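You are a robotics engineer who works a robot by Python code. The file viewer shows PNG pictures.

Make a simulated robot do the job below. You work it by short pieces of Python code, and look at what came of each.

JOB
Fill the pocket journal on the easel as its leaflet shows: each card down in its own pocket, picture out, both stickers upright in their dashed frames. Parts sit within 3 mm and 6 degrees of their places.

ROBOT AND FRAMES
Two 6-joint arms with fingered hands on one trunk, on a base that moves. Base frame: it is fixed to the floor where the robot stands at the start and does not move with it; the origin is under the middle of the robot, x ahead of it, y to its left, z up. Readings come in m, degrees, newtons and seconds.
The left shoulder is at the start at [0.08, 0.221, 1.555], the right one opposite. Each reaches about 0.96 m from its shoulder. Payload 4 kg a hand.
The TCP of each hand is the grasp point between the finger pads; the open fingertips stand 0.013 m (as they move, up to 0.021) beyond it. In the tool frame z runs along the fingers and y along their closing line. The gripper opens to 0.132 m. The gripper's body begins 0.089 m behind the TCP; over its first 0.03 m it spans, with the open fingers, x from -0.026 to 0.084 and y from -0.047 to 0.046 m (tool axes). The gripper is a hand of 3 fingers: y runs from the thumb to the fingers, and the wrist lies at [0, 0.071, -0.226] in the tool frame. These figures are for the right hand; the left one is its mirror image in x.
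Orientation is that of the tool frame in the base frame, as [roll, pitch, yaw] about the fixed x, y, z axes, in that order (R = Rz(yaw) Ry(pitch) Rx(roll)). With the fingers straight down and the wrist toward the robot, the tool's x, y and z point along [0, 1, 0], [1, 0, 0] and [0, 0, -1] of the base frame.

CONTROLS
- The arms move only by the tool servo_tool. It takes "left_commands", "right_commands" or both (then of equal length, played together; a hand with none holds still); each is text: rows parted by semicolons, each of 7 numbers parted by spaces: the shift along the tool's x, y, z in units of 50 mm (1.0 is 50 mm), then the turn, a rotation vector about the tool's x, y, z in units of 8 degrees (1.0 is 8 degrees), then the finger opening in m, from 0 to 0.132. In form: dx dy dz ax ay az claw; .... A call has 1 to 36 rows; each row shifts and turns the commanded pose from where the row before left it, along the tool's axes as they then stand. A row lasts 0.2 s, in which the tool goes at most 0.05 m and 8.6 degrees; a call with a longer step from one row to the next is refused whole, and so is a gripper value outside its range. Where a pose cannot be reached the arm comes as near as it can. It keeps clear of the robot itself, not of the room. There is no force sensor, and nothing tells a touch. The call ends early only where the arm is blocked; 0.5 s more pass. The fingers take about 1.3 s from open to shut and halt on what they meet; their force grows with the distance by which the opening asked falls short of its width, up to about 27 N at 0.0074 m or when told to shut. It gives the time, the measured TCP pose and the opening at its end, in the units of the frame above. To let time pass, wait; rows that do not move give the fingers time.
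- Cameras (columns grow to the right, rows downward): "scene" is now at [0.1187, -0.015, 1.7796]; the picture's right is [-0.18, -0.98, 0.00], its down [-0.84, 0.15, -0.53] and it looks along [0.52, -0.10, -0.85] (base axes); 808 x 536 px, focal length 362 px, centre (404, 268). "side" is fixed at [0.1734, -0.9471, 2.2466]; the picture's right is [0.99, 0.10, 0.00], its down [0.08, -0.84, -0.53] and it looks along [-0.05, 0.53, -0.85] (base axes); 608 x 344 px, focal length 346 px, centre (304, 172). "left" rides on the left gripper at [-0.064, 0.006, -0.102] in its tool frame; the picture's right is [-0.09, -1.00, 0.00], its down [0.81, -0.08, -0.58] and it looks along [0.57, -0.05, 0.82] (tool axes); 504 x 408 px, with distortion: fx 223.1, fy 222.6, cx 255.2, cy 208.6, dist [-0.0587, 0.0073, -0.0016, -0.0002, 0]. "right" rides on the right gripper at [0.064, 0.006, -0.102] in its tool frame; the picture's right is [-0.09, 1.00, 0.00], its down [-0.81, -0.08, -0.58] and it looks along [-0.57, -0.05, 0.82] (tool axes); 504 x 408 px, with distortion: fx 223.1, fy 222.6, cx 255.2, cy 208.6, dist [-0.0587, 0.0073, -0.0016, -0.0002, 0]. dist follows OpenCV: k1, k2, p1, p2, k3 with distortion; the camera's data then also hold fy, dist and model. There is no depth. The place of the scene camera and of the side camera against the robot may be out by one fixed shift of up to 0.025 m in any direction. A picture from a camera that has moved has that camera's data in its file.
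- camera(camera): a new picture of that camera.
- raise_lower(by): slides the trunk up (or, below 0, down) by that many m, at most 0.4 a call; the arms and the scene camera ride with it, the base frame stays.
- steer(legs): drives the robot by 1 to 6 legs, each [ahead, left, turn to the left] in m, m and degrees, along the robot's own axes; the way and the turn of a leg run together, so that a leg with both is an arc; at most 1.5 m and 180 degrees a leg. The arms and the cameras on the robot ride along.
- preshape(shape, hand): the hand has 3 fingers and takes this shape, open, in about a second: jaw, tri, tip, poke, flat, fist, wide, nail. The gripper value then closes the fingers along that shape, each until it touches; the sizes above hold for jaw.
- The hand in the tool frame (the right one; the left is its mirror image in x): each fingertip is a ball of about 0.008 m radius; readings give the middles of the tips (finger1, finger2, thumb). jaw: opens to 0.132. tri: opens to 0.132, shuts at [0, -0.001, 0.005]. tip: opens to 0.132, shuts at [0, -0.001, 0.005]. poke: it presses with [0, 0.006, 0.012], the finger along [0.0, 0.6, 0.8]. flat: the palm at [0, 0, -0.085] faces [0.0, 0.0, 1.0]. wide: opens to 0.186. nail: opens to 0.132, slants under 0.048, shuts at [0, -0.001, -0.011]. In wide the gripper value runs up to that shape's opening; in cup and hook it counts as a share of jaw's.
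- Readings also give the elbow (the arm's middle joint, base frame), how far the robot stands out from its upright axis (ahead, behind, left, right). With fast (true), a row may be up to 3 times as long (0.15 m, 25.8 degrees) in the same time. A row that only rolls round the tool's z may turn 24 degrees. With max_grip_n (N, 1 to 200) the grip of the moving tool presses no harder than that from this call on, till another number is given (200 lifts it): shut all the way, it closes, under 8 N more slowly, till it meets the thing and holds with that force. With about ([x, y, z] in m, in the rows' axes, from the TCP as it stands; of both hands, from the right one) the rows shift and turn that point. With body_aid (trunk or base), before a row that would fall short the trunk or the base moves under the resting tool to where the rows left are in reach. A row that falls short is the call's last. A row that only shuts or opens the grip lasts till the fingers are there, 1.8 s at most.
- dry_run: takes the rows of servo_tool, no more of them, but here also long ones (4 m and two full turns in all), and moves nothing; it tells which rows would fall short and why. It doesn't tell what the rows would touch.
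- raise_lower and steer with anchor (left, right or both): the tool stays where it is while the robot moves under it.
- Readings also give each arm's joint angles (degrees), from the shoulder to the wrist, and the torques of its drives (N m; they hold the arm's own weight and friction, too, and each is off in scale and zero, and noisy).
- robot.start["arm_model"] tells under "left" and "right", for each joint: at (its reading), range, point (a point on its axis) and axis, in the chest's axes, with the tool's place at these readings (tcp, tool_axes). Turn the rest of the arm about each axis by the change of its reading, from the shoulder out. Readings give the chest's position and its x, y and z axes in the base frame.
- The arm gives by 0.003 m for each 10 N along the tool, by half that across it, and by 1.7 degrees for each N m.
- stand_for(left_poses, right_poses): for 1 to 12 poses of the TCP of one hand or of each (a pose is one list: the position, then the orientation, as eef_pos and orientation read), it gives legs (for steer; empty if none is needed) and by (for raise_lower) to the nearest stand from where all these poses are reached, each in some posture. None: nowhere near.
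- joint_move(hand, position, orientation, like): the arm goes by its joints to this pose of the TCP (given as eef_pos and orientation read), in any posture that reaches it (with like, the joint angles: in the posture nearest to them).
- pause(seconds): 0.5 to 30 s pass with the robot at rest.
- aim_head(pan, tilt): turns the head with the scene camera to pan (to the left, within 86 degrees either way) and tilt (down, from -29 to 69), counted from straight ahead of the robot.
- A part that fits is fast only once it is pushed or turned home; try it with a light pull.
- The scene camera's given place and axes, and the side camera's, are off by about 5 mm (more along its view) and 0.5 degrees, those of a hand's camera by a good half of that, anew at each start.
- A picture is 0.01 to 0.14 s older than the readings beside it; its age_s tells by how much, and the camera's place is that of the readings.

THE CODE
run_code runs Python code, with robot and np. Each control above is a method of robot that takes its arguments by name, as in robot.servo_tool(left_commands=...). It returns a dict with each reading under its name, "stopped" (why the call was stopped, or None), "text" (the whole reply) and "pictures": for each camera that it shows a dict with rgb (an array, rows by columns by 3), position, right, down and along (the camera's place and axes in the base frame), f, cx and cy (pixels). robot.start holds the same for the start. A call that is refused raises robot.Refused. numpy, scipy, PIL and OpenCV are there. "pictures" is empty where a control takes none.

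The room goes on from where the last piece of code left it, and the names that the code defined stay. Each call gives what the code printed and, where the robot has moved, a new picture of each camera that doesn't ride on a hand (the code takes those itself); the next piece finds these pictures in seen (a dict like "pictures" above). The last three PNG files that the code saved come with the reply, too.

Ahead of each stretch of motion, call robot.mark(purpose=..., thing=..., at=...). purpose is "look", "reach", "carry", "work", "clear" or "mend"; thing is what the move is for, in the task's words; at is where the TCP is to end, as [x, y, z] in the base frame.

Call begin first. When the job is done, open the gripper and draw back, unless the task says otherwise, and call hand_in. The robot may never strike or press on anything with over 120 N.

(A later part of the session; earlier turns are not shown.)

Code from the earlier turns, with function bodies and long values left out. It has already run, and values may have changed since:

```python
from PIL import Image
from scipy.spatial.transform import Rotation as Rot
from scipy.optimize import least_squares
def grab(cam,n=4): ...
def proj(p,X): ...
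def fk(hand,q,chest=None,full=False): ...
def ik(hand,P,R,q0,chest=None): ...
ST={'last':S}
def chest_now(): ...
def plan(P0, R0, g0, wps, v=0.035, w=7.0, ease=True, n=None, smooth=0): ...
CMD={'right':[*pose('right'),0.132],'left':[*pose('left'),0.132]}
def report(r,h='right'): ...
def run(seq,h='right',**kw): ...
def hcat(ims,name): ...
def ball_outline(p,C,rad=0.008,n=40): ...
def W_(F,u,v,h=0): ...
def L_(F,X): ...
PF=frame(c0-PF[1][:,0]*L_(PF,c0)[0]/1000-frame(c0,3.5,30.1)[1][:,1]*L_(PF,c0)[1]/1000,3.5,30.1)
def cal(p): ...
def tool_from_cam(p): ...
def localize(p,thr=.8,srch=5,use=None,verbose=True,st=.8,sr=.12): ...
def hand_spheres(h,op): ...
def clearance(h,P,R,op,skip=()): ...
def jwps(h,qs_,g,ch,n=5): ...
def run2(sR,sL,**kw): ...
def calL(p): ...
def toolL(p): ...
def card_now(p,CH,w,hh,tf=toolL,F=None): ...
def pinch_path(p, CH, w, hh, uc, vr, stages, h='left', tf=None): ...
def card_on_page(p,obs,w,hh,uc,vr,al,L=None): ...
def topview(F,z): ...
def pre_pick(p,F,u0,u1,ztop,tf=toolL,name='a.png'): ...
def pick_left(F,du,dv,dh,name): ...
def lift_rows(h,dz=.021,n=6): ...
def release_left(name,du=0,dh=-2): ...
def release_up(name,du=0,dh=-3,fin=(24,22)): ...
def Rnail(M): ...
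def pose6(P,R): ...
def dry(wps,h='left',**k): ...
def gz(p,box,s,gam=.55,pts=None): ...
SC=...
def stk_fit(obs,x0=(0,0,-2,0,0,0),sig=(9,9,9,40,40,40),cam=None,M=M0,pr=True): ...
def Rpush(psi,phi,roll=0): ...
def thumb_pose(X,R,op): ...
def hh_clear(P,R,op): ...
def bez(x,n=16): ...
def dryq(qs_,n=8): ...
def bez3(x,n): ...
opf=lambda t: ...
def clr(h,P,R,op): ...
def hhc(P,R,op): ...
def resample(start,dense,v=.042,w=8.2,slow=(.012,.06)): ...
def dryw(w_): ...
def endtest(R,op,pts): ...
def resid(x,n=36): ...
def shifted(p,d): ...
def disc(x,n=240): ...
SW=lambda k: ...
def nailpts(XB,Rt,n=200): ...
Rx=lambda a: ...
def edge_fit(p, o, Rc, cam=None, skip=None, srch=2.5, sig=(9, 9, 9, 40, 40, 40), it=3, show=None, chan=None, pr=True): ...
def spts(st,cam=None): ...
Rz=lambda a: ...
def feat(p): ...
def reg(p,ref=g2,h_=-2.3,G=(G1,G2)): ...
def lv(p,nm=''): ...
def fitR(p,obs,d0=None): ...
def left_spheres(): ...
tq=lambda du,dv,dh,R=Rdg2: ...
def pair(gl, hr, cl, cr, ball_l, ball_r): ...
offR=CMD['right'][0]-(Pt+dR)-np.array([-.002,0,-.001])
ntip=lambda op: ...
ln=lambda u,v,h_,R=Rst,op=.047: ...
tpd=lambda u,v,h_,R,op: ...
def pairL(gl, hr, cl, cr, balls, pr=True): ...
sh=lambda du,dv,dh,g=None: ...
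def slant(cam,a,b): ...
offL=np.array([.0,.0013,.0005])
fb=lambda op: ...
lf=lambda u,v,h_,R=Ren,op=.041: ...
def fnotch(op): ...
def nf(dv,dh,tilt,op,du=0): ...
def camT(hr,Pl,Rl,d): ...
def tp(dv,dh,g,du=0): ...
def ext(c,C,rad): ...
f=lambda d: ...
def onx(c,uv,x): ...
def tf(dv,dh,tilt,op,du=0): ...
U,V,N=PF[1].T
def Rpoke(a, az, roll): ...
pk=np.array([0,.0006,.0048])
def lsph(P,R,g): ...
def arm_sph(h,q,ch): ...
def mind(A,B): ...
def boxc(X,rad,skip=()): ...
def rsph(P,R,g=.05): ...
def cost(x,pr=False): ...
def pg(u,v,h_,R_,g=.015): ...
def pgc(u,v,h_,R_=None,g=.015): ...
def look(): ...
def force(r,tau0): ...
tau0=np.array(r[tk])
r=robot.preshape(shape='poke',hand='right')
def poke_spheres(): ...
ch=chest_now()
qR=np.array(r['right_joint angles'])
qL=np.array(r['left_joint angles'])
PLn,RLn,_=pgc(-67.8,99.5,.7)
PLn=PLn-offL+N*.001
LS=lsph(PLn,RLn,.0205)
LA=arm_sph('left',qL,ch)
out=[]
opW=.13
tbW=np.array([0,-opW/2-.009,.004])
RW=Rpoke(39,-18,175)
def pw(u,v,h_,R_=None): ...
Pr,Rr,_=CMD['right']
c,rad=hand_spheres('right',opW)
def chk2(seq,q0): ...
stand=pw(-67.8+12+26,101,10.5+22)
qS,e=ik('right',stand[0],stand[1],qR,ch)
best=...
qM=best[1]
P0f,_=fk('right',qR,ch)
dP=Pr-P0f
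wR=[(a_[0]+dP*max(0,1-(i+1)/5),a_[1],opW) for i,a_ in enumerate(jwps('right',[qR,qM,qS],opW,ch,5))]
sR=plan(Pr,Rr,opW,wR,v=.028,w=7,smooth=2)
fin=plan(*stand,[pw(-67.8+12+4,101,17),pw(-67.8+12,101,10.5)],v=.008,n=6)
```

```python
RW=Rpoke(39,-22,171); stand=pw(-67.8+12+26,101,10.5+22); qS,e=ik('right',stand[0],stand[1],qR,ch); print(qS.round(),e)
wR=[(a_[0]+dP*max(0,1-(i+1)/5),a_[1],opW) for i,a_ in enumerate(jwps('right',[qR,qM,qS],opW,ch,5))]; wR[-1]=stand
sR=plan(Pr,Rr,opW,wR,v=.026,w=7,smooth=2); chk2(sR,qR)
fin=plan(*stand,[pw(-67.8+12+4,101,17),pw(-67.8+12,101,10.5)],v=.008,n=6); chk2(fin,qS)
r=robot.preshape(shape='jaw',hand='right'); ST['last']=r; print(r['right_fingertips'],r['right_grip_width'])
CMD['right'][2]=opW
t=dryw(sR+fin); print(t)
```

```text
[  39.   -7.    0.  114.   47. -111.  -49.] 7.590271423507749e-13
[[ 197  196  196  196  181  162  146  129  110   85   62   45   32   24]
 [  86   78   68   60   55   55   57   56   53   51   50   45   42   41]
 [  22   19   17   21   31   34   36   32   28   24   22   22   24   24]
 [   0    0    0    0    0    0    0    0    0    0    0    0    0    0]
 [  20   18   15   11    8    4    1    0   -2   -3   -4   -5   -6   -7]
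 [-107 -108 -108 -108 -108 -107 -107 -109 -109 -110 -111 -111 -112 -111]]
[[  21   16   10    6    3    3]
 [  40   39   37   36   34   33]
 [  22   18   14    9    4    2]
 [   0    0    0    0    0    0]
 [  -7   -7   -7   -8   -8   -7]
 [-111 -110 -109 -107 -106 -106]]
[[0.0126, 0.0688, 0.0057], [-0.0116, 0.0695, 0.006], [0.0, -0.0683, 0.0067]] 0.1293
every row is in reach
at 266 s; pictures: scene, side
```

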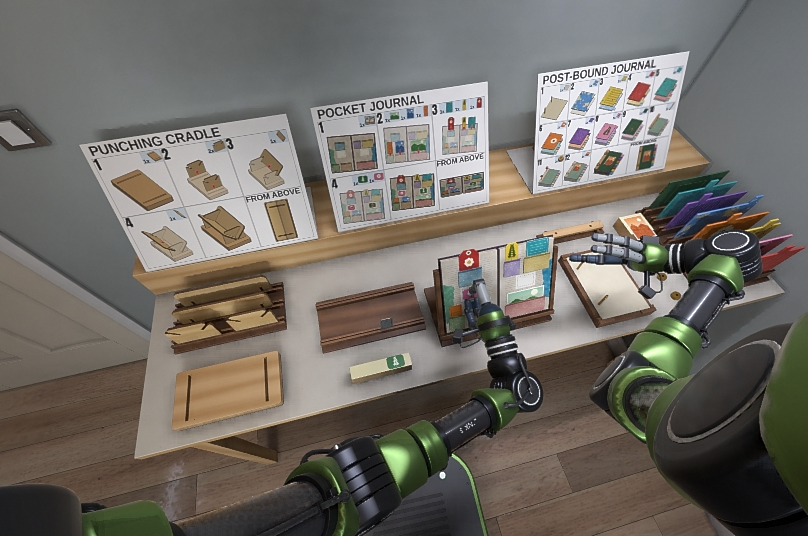

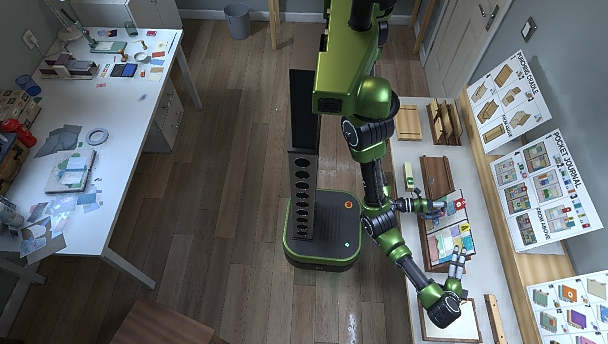

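```python
r=run(sR,'right',max_grip_n=200); report(r,'left'); print(r['right_fingertips'],r['left_fingertips'],'F left',(force(r,tau0)@PF[1]).round(1))
m9=look(); n10=cal(grab('right',6)); n10l=localize(n10,thr=.65,st=3,sr=.4)
Pt,Rt_=tool_from_cam(n10l); tbm=np.array(r['right_fingertips'][2]); print('thumb in PF',L_(PF,Pt+Rt_@tbm).round(1))
bo=ball_outline(m9,Pt+Rt_@tbm,.009)
gz(m9,(200,145,320,290),6,gam=.7,pts=bo).save('a.png'); Image.fromarray(n10['rgb']).resize((1008,816),Image.BICUBIC).save('b.png')
```

```text
t 269.6 stopped None right P [ 0.682  -0.3171  1.0328] err mm [ 1.2 -3.6 -0.8] rot err [ 0.13  0.19 -0.25] grip 0.1304 q [40.3, -6.9, 0.0, 113.4, 47.3, -111.4, -49.7] chest [0.2087, -0.0424, 1.4538]
t 269.6 stopped None left P [ 0.6793 -0.2577  0.9459] err mm [-1.1 -1.4 -0.4] rot err [-0.1   0.19  0.04] grip 0.0139 q [-70.9, 19.7, 0.0, 53.4, -108.9, -79.6, -69.8] chest [0.2087, -0.0424, 1.4538]
[[0.0116, 0.0727, 0.0047], [-0.0121, 0.0733, 0.0048], [0.0, -0.0743, 0.0042]] [[-0.0122, 0.016, -0.0109], [0.0118, 0.0138, -0.0102], [-0.0001, -0.0151, -0.0125]] F left [-0.2 -0.1  1.1]
loc n 28 [-0.75  0.03  0.17 -0.2  -0.08 -0.29] sd [0.11 0.1  0.15] med 0.15
grip point in PF [-67.76  96.85   1.92] rot [2.17 0.08 0.14]
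loc n 107 [ 0.19  0.05  0.8  -0.11 -0.05  0.05] sd [0.07 0.12 0.12] med 0.12
thumb in PF [-30.7 100.   31.5]
at 270 s; pictures: scene, side, a.png, b.png
```

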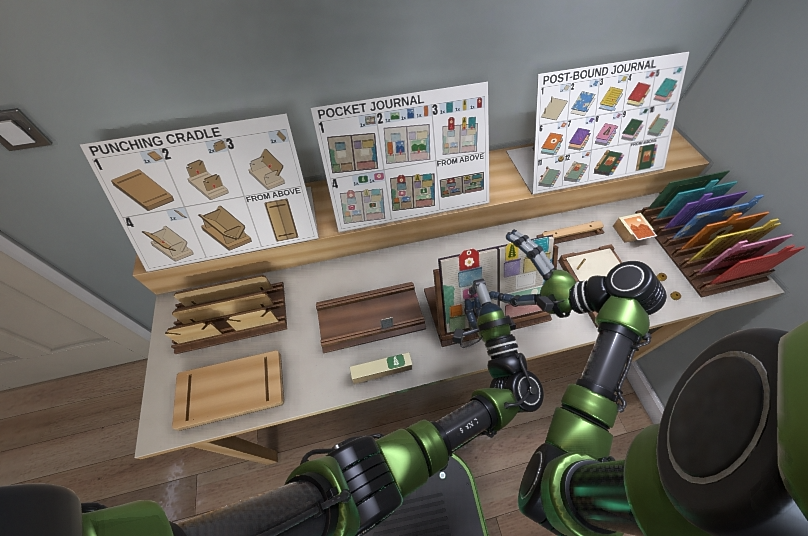

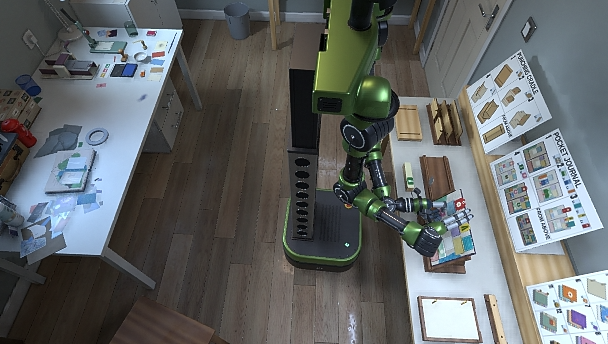

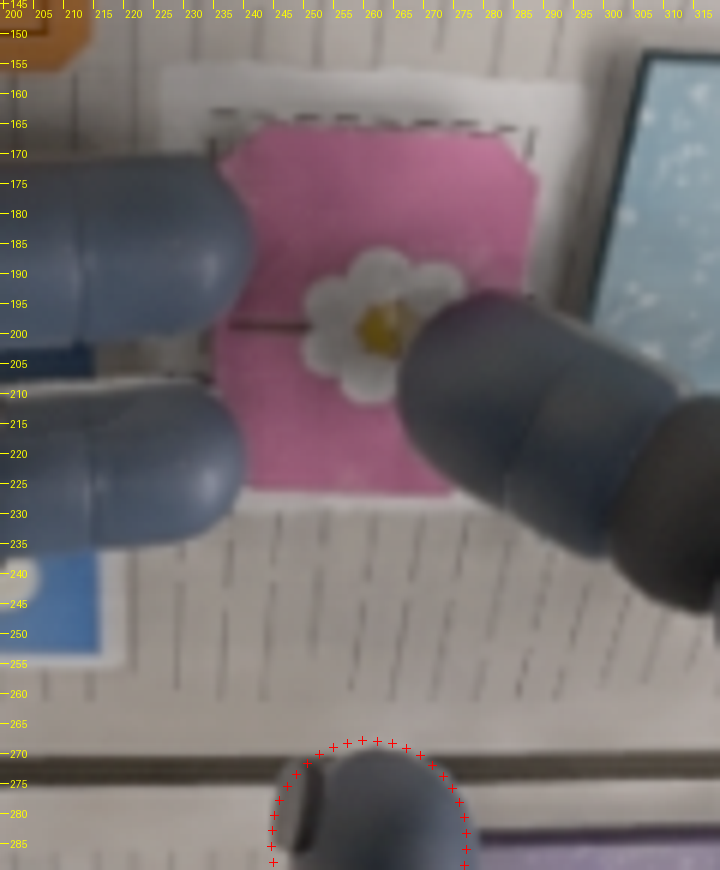

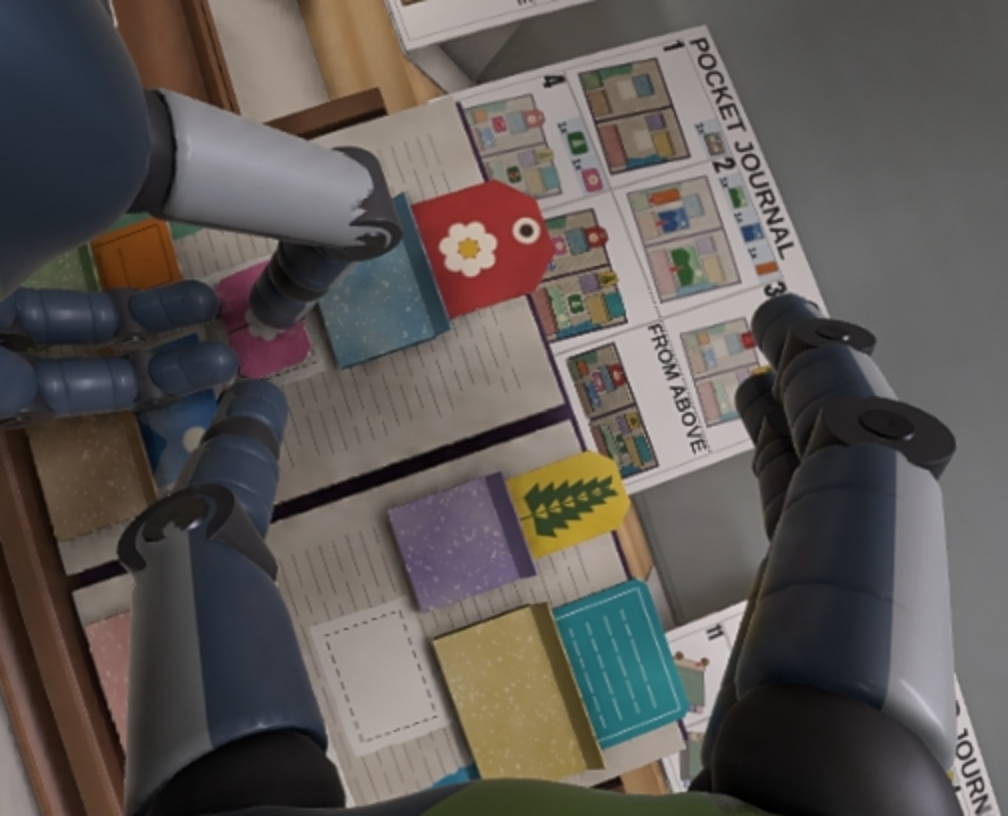

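```python
nn=cal(grab('right',14)); nl=localize(nn,thr=.65,st=3,sr=.4); mm_=localize(calL(grab('left',10)),thr=.7,st=1.5,sr=.3)
pr_=np.vstack([proj(nl,W_(PF,-67.8+a,98.5+b,.5)) for a,b in SC.values()])
gz(nn,(100,122,172,200),13,gam=.6,pts=pr_).save('a.png')
pl_=np.vstack([proj(mm_,W_(PF,-67.8+a,98.5+b,.5)) for a,b in SC.values()])
gz(mm_,(225,155,298,234),13,gam=.7,pts=pl_).save('b.png'); print(pr_.round(1),pl_.round(1))
```

```text
loc n 106 [ 0.19  0.06  0.81 -0.11 -0.05  0.05] sd [0.08 0.12 0.13] med 0.13
loc n 28 [-0.75  0.04  0.17 -0.2  -0.08 -0.29] sd [0.11 0.11 0.16] med 0.14
[[111.2 140.8]
 [107.8 147. ]
 [120.2 188.4]
 [126.5 191.5]
 [153.4 182.1]
 [156.7 175.7]
 [143.8 134.7]
 [137.6 131.7]] [[243.1 164.5]
 [235.6 170.8]
 [233.7 220.2]
 [239.6 225. ]
 [272.7 225.5]
 [279.3 220.9]
 [288.2 173. ]
 [282.5 166.3]]
at 270 s; pictures: a.png, b.png
```

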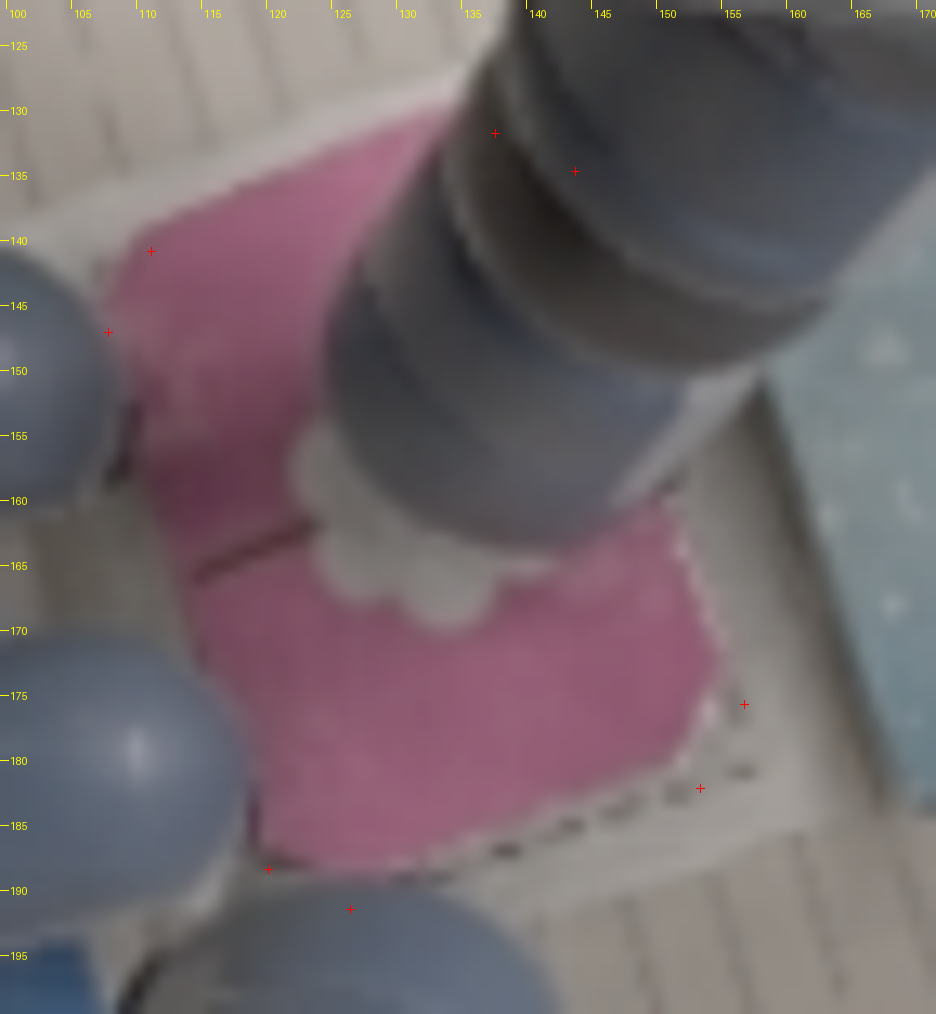

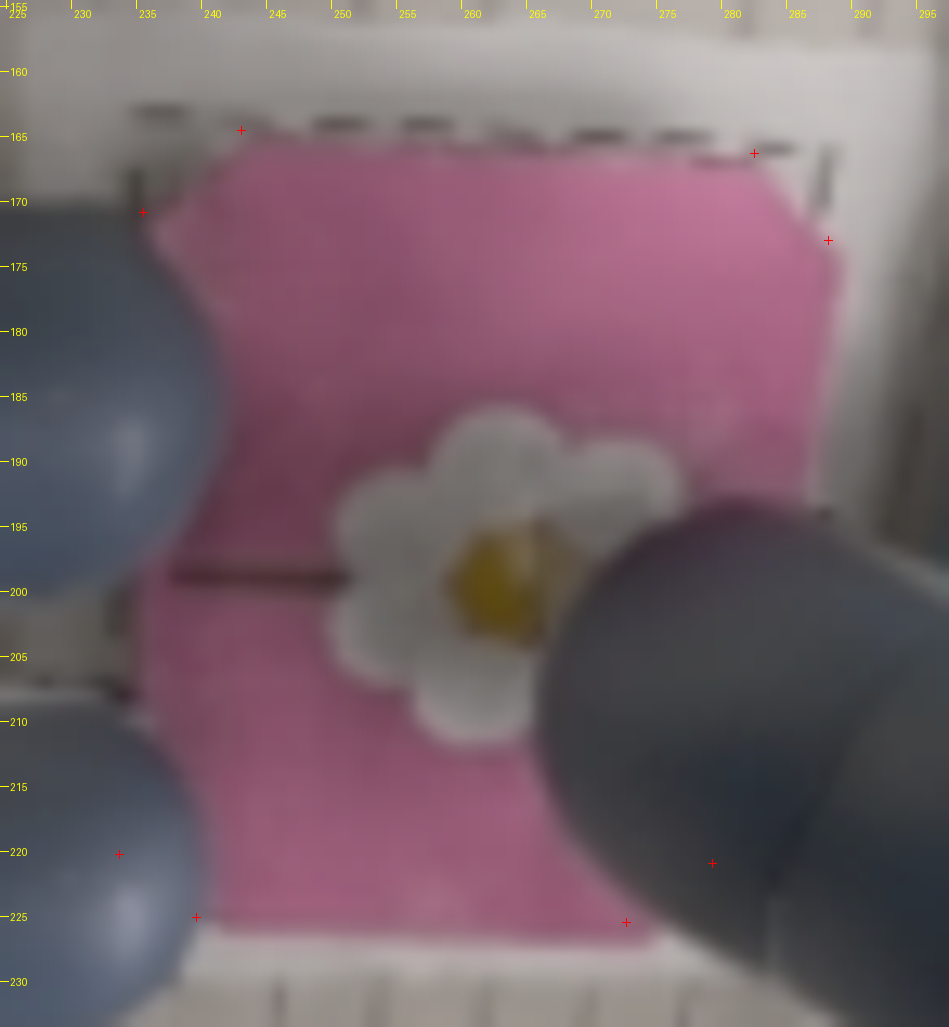

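```python
def stk2(views,x0,sig=(9,9,9,9,9,9)):
    x0=np.array(x0,float)
    def pts_(y,keys): return W_(PF,*y[:3])+np.array([[*SC[k],0] for k in keys])/1000@(PF[1]@Rot.from_rotvec(np.radians(y[3:])).as_matrix()).T
    f=lambda y:np.concatenate([(proj(c_,pts_(y,o_))-np.array(list(o_.values()))).ravel()/.4 for c_,o_ in views]+[(y-x0)/np.array(sig)])
    s=least_squares(f,x0); print('pose',s.x.round(2),'sd',np.sqrt(np.diag(np.linalg.inv(s.jac.T@s.jac))).round(1),'max res',np.abs(s.fun[:-6]).max().round(1)*.4)
    print({k:L_(PF,pts_(s.x,[k])[0])[2].round(1) for k in SC}); return s.x
oR=dict(BLs=(109.8,139.5),TRt=(155.2,172.7),TRs=(152.2,179.8),BRb=(119.2,186.6))
oL=dict(BLb=(235.6,172.4),BLs=(243,164.9),TLs=(283,166.6),TLt=(289.4,174.6),TRs=(274.3,227.2))
x=stk2([(nl,oR),(mm_,oL)],(-67.8,98.5,2,0,0,0))
```

```text
pose [-68.48  98.75   2.98   2.38  -0.46   1.23] sd [0.1 0.1 0.2 0.8 0.6 0.2] max res 0.76
{'BLs': np.float64(2.4), 'BLb': np.float64(2.3), 'BRb': np.float64(2.5), 'BRs': np.float64(2.7), 'TRs': np.float64(3.6), 'TRt': np.float64(3.7), 'TLt': np.float64(3.4), 'TLs': np.float64(3.2)}
at 270 s; pictures: none, as the robot has not moved
```

```python
corR=np.array([.9,1,1]); pwc=lambda u,v,h_:pw(*(np.array([u,v,h_])+corR))
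robot.mark(purpose='work',thing='pink flower sticker',at=[float(x) for x in pwc(-52.5,98.3,8)[0]])
P,R,g=CMD['right']; sR=plan(P,R,g,[pwc(-47,98.5,19),pwc(-52,98.3,15.5)],v=.007,n=6,smooth=1)
r=run(sR,'right'); tkR='right_joint torques'; tauR0=np.array(r[tkR])
def lookR():
    p=localize(cal(grab('right',8)),thr=.65,st=3,sr=.4); Pt,Rt_=tool_from_cam(p); X=Pt+Rt_@np.array([0,-.0743,.0042]); print('right thumb in PF',L_(PF,X).round(1)); return p,X
n11,Xb=lookR(); m10=look(); Pl,Rl=toolL(m10)
for t_ in r['left_fingertips']: print(L_(PF,Pl+Rl@np.array(t_)).round(1),np.linalg.norm(Pl+Rl@np.array(t_)-Xb).round(4))
gz(m10,(215,150,305,270),8,gam=.7,pts=ball_outline(m10,Xb,.009)).save('a.png'); gz(n11,(85,140,175,235),9,gam=.6).save('b.png')
```

```text
t 271.2 stopped None right P [ 0.6937 -0.294   1.0232] err mm [ 1.3 -2.6 -0.9] rot err [0.23 0.04 0.06] grip 0.1304 q [36.1, -7.9, 0.0, 112.7, 46.9, -107.3, -47.9] chest [0.2087, -0.0424, 1.4538]
loc n 83 [ 0.68 -1.2  -0.04 -0.03  0.04 -0.03] sd [0.07 0.13 0.11] med 0.12
right thumb in PF [-52.5  98.2  16.4]
loc n 23 [-0.98  0.04  0.2  -0.18 -0.06 -0.29] sd [0.08 0.11 0.13] med 0.18
grip point in PF [-67.79  96.75   2.03] rot [2.15 0.1  0.11]
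[-80.   79.    7.6] 0.0347
[-56.   81.    7.1] 0.0199
[-67.6 109.7  11.8] 0.0195
at 271 s; pictures: scene, side, a.png, b.png
```

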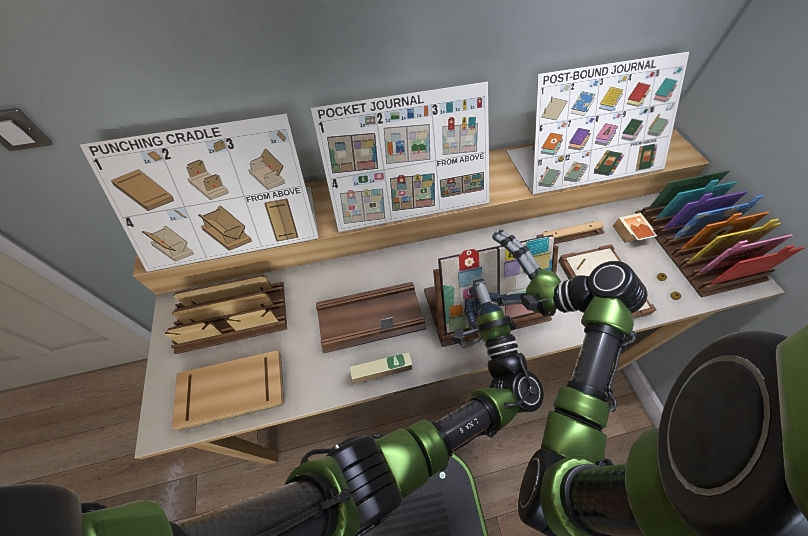

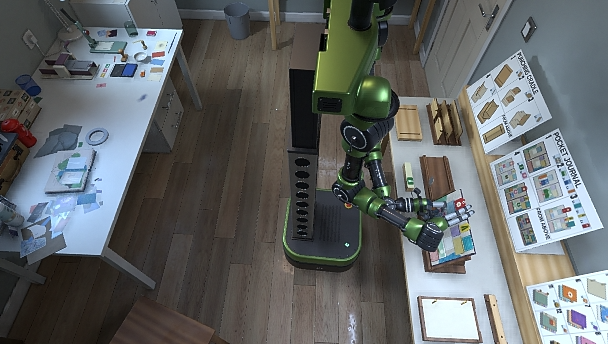

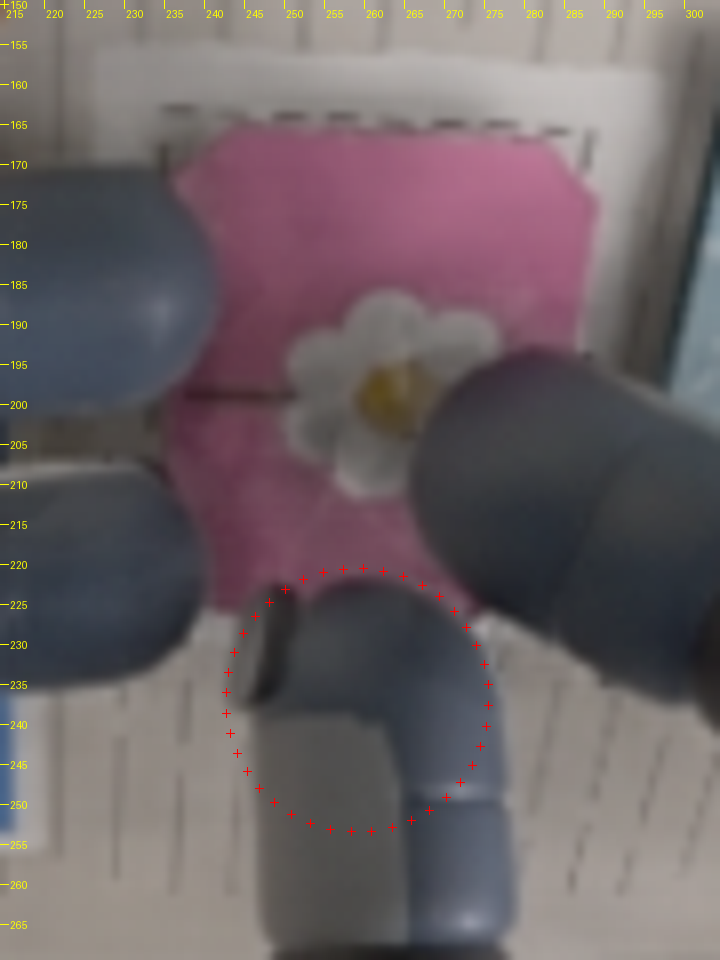

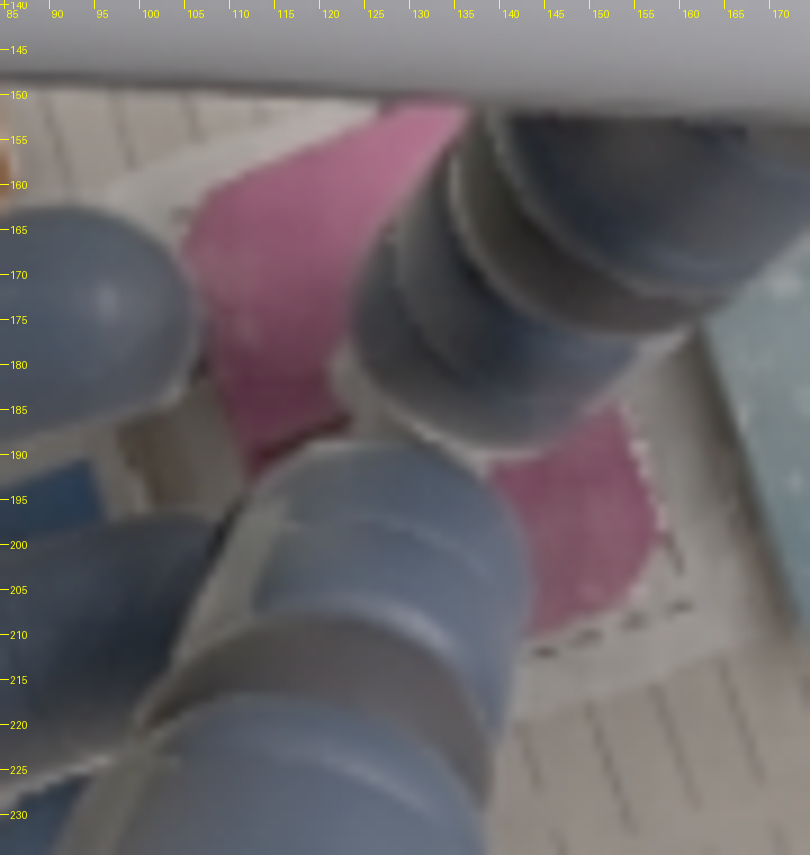

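```python
P,R,g=CMD['right']; tg=pwc(-52.2,98.8,10.7)
r=run(plan(P,R,g,[tg],v=.002,n=4)+[tg],'right'); print(np.array(r[tkR])-tauR0,r['right_fingertips'][2],r['left_fingertips'],r['left_grip_width'])
n12,Xb=lookR(); m11=look()
hcat([gz(m11,(215,150,305,250),7,gam=.7),gz(m10,(215,150,305,250),7,gam=.7)],'a.png'); gz(n12,(85,140,175,235),9,gam=.6).save('b.png')
```

```text
t 272.3 stopped None right P [ 0.6979 -0.2948  1.0215] err mm [ 1.1 -3.9 -0.7] rot err [0.23 0.04 0.06] grip 0.1304 q [35.5, -7.4, 0.0, 112.0, 46.8, -106.8, -47.7] chest [0.2088, -0.0424, 1.4538]
[ 0.02  0.52 -0.07 -0.19  0.01  0.01  0.  ] [0.0, -0.0743, 0.0042] [[-0.0122, 0.016, -0.0109], [0.0118, 0.0138, -0.0102], [-0.0001, -0.0151, -0.0125]] 0.0139
loc n 76 [ 0.62 -0.79  0.87 -0.03  0.05  0.03] sd [0.07 0.12 0.11] med 0.11
right thumb in PF [-52.9  99.1  11.7]
loc n 23 [-0.92 -0.01  0.21 -0.18 -0.07 -0.29] sd [0.08 0.11 0.14] med 0.18
grip point in PF [-67.74  96.79   1.99] rot [2.15 0.09 0.12]
at 272 s; pictures: scene, side, a.png, b.png
```

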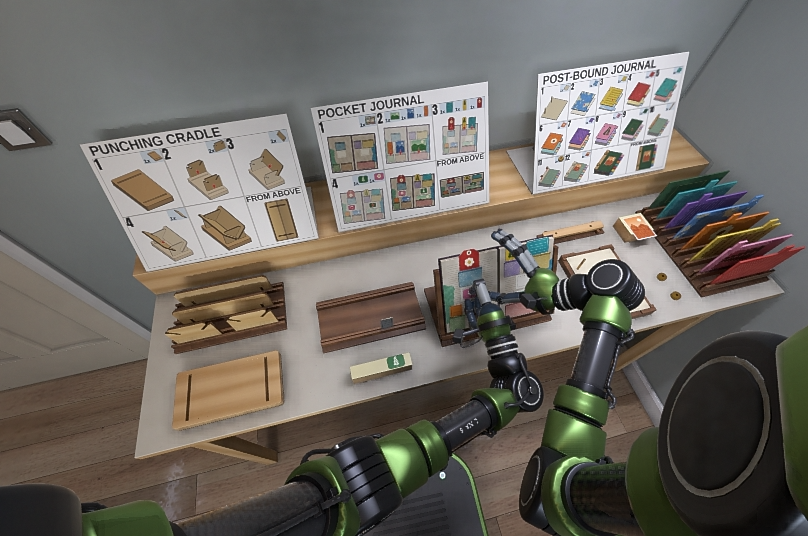

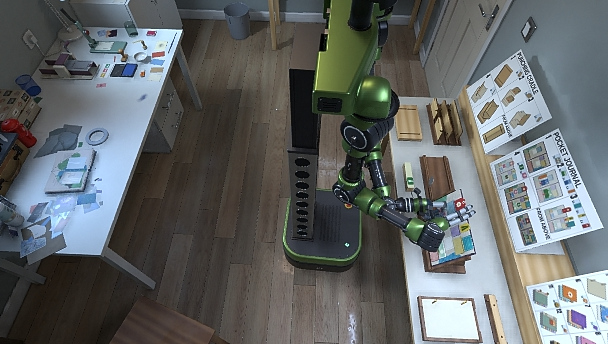

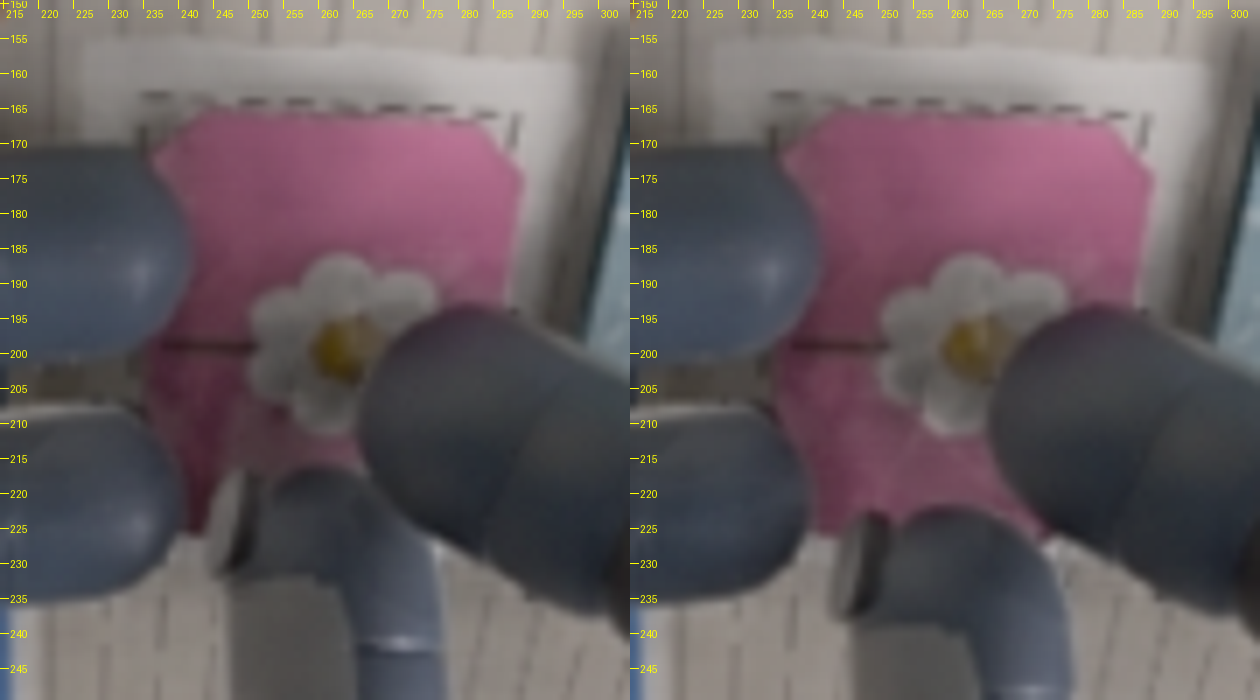

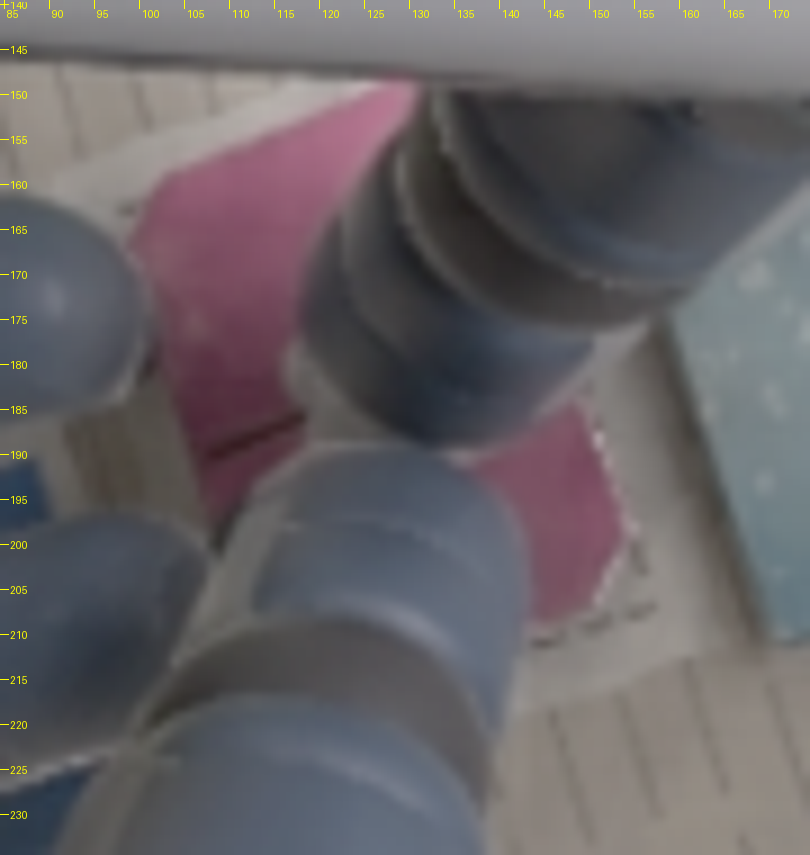

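```python
P,R,g=CMD['right']; tg=pwc(-52.2,98.6,8.9)
r=run(plan(P,R,g,[tg],v=.002,n=2,ease=False)+[tg],'right'); print(np.array(r[tkR])-tauR0,r['right_fingertips'][2],r['left_fingertips'],r['left_grip_width'],(force(r,tau0)@PF[1]).round(1))
n13,Xb=lookR(); m12=look()
hcat([gz(m12,(215,150,305,250),7,gam=.7),gz(m11,(215,150,305,250),7,gam=.7)],'a.png'); hcat([gz(n13,(85,140,175,235),7,gam=.6),gz(n12,(85,140,175,235),7,gam=.6)],'b.png')
```

```text
t 273.0 stopped None right P [ 0.6987 -0.2932  1.021 ] err mm [ 0.4 -2.4 -0.1] rot err [0.24 0.38 0.1 ] grip 0.1304 q [35.3, -7.3, 0.0, 111.7, 46.7, -106.7, -47.6] chest [0.2085, -0.0425, 1.4538]
[-0.19  0.67 -0.02 -0.02 -0.09  0.12 -0.04] [0.0, -0.0743, 0.0042] [[-0.0122, 0.016, -0.0109], [0.0118, 0.0138, -0.0102], [-0.0001, -0.0151, -0.0125]] 0.0138 [-0.6  0.1  1. ]
loc n 76 [0.2  0.71 0.25 0.01 0.01 0.06] sd [0.07 0.12 0.1 ] med 0.13
right thumb in PF [-53.6  99.   10.4]
loc n 22 [-0.82 -0.04  0.17 -0.23 -0.09 -0.31] sd [0.08 0.11 0.13] med 0.12
grip point in PF [-67.79  96.76   1.84] rot [2.15 0.08 0.15]
at 273 s; pictures: scene, side, a.png, b.png
```

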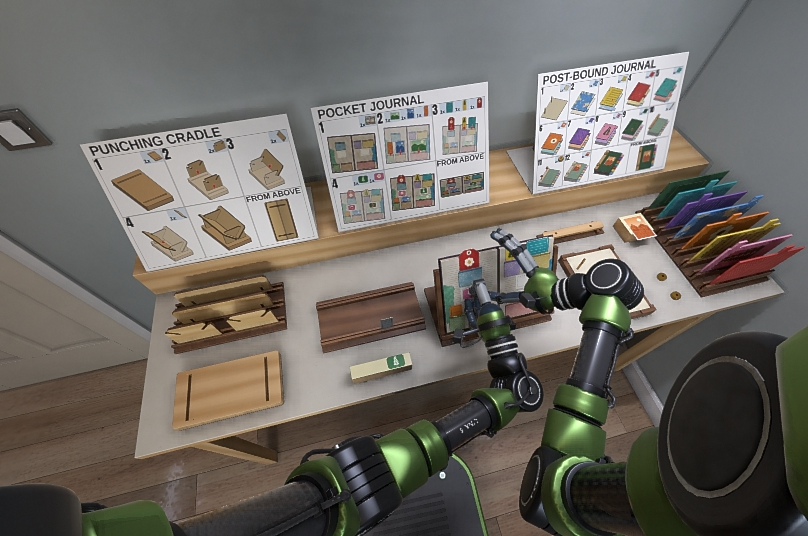

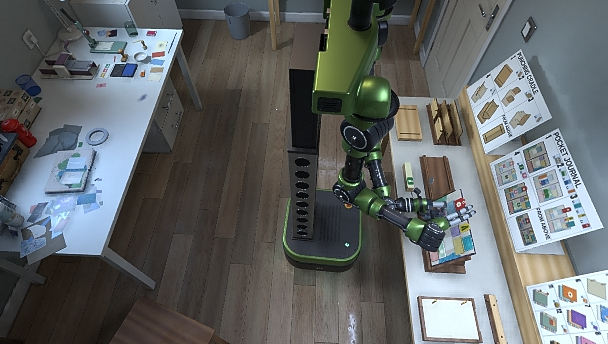

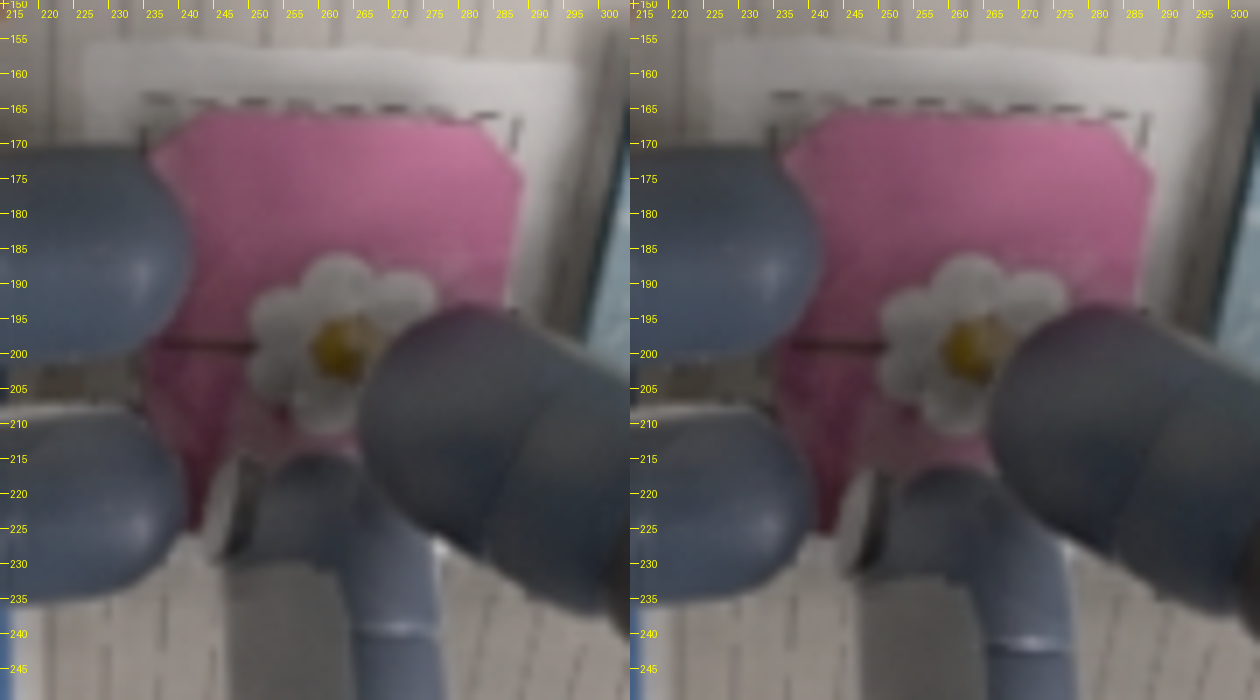

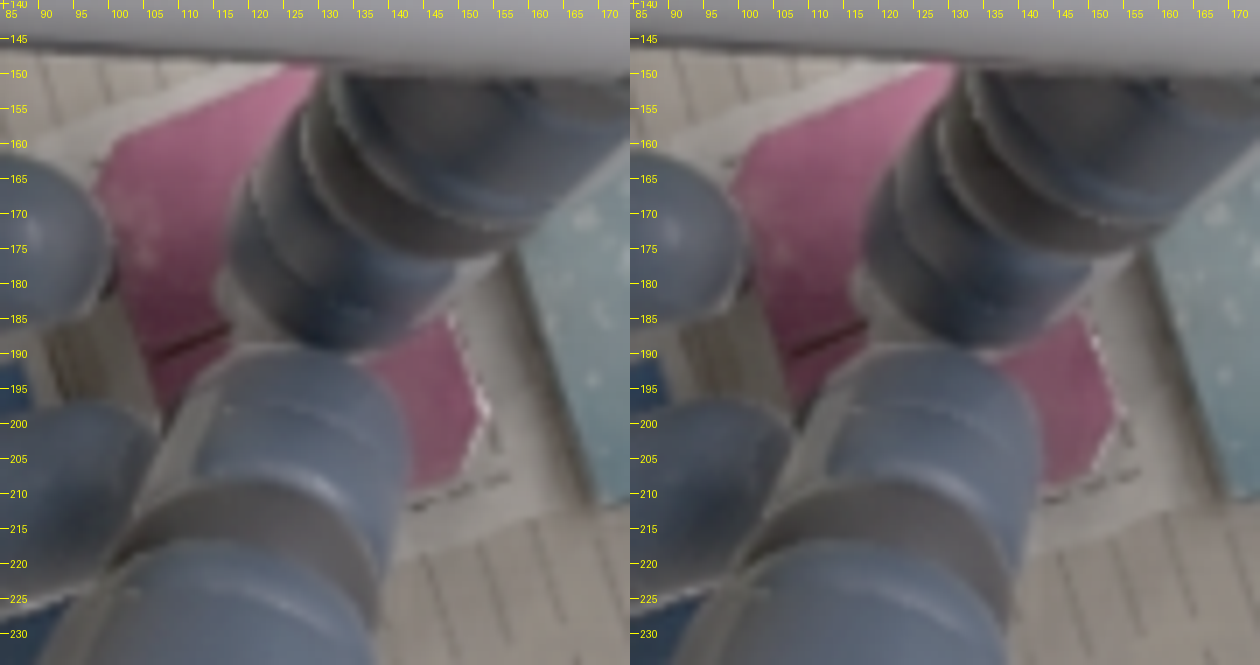

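```python
P,R,g=CMD['right']; tg=pwc(-51.9,98.4,7.3)
r=run(plan(P,R,g,[tg],v=.002,n=2,ease=False)+[tg],'right'); print(np.array(r[tkR])-tauR0,r['right_fingertips'][2],r['left_fingertips'],r['left_grip_width'],(force(r,tau0)@PF[1]).round(1))
n14,Xb=lookR(); m13=look()
hcat([gz(m13,(215,150,305,250),7,gam=.7),gz(m12,(215,150,305,250),7,gam=.7)],'a.png'); hcat([gz(n14,(85,140,175,235),7,gam=.6),gz(n13,(85,140,175,235),7,gam=.6)],'b.png')
```

```text
t 274.0 stopped None right P [ 0.6989 -0.2933  1.0204] err mm [-0.7 -2.2  0.3] rot err [0.44 0.62 0.14] grip 0.1294 q [35.2, -6.9, 0.0, 111.3, 46.6, -107.0, -47.3] chest [0.2089, -0.0419, 1.4552]
[ 0.55  0.38  0.02 -0.09 -0.49  0.73  0.08] [0.0, -0.0743, 0.0042] [[-0.0122, 0.016, -0.0109], [0.0118, 0.0138, -0.0102], [-0.0001, -0.0151, -0.0125]] 0.0139 [ 0.5  0.2 -1.4]
loc n 76 [-0.32 -0.27 -0.67  0.05  0.03  0.02] sd [0.07 0.13 0.12] med 0.12
right thumb in PF [-53.3  98.4   9.8]
loc n 22 [-0.8   0.03  0.14 -0.21 -0.08 -0.3 ] sd [0.13 0.11 0.16] med 0.16
grip point in PF [-67.72  96.77   1.86] rot [2.08 0.12 0.13]
at 274 s; pictures: scene, side, a.png, b.png
```

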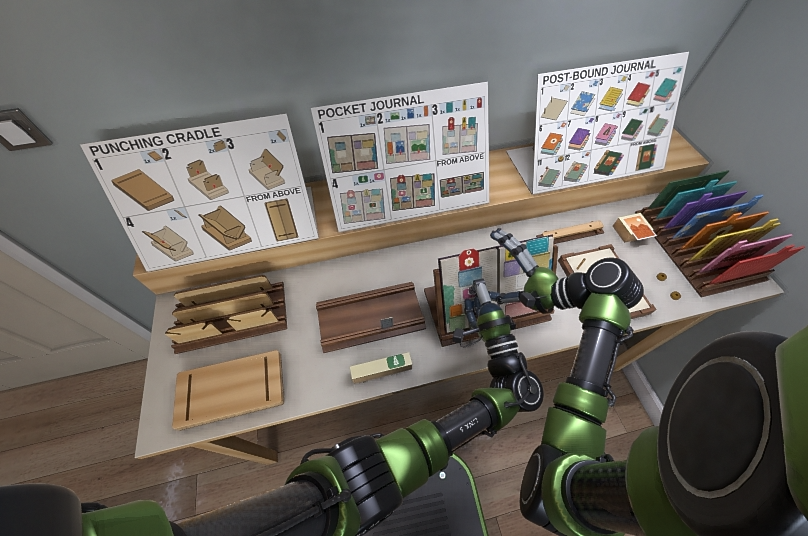

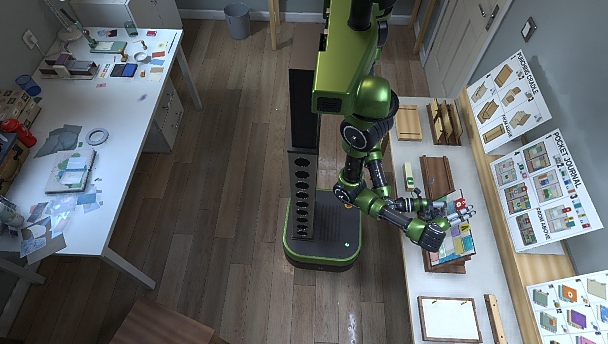

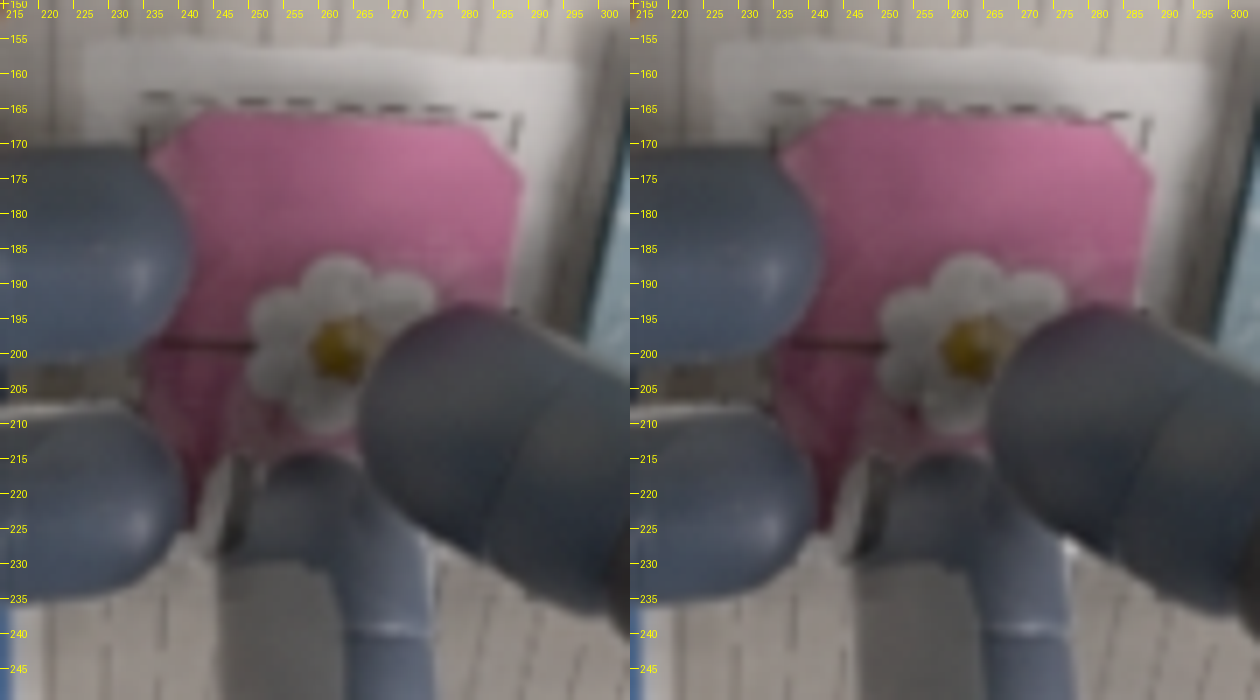

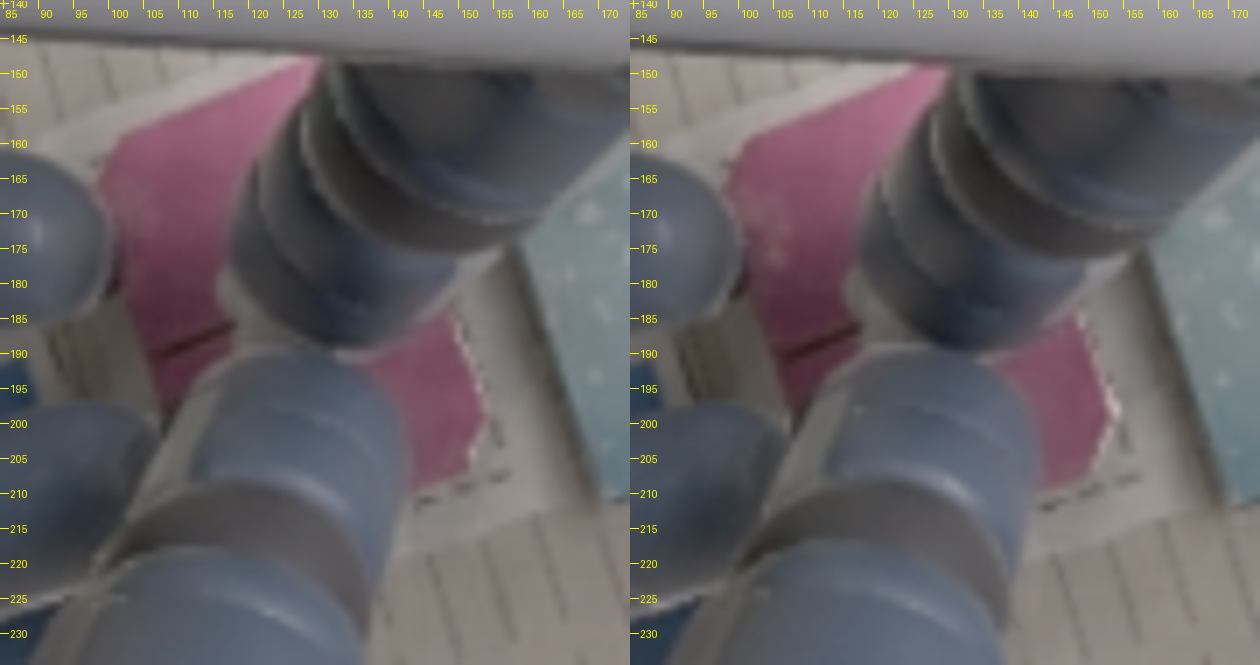

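```python
sR=[pwc(-51.9,98.4,6.2),pwc(-51.9,98.4,5.1),pwc(-51.9,98.4,4.2),pwc(-51.9,98.4,3.8),pwc(-51.9,98.4,3.8)]
sL=[pgc(-67.8,96.2,.7,g=.013),pgc(-67.8,97,1.0,g=.023),pgc(-67.8,97.7,1.2,g=.023),pgc(-67.8,97.7,1.2,g=.023),pgc(-67.8,97.7,1.2,g=.023)]
r=run2(sR,sL,max_grip_n=20); print(np.array(r[tkR])-tauR0,r['right_fingertips'][2],r['left_fingertips'],(force(r,tau0)@PF[1]).round(1))
n15,Xb=lookR(); m14=look()
hcat([gz(m14,(215,150,305,250),7,gam=.7),gz(m13,(215,150,305,250),7,gam=.7)],'a.png'); hcat([gz(n15,(85,140,175,235),7,gam=.6),gz(n14,(85,140,175,235),7,gam=.6)],'b.png')
```

```text
t 275.6 stopped None right P [ 0.7001 -0.2955  1.019 ] err mm [-2.5 -4.6  0.6] rot err [0.35 1.1  0.26] grip 0.1304 q [35.1, -6.5, 0.0, 110.9, 46.4, -107.3, -47.1] chest [0.2089, -0.0415, 1.4552]
t 275.6 stopped None left P [ 0.6797 -0.2573  0.9476] err mm [-1.  -1.  -0.2] rot err [-0.1   0.19  0.24] grip 0.0222 q [-70.7, 19.9, 0.0, 53.5, -109.0, -79.5, -70.0] chest [0.2089, -0.0415, 1.4552]
[ 0.13  1.51  0.24 -0.44 -0.21  1.32  0.02] [0.0, -0.0754, 0.0037] [[-0.0124, 0.0189, -0.0106], [0.0122, 0.0191, -0.0119], [-0.0002, -0.0202, -0.0113]] [-1.3  5.2 -1.9]
loc n 76 [ 0.66 -0.56  1.27 -0.    0.05  0.01] sd [0.08 0.12 0.11] med 0.14
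right thumb in PF [-52.7  98.2   8.7]
loc n 34 [-0.55  1.71  0.66 -0.17 -0.16 -0.18] sd [0.09 0.09 0.13] med 0.15
grip point in PF [-67.07  99.62   2.29] rot [2.3  0.1  0.33]
at 276 s; pictures: scene, side, a.png, b.png
```

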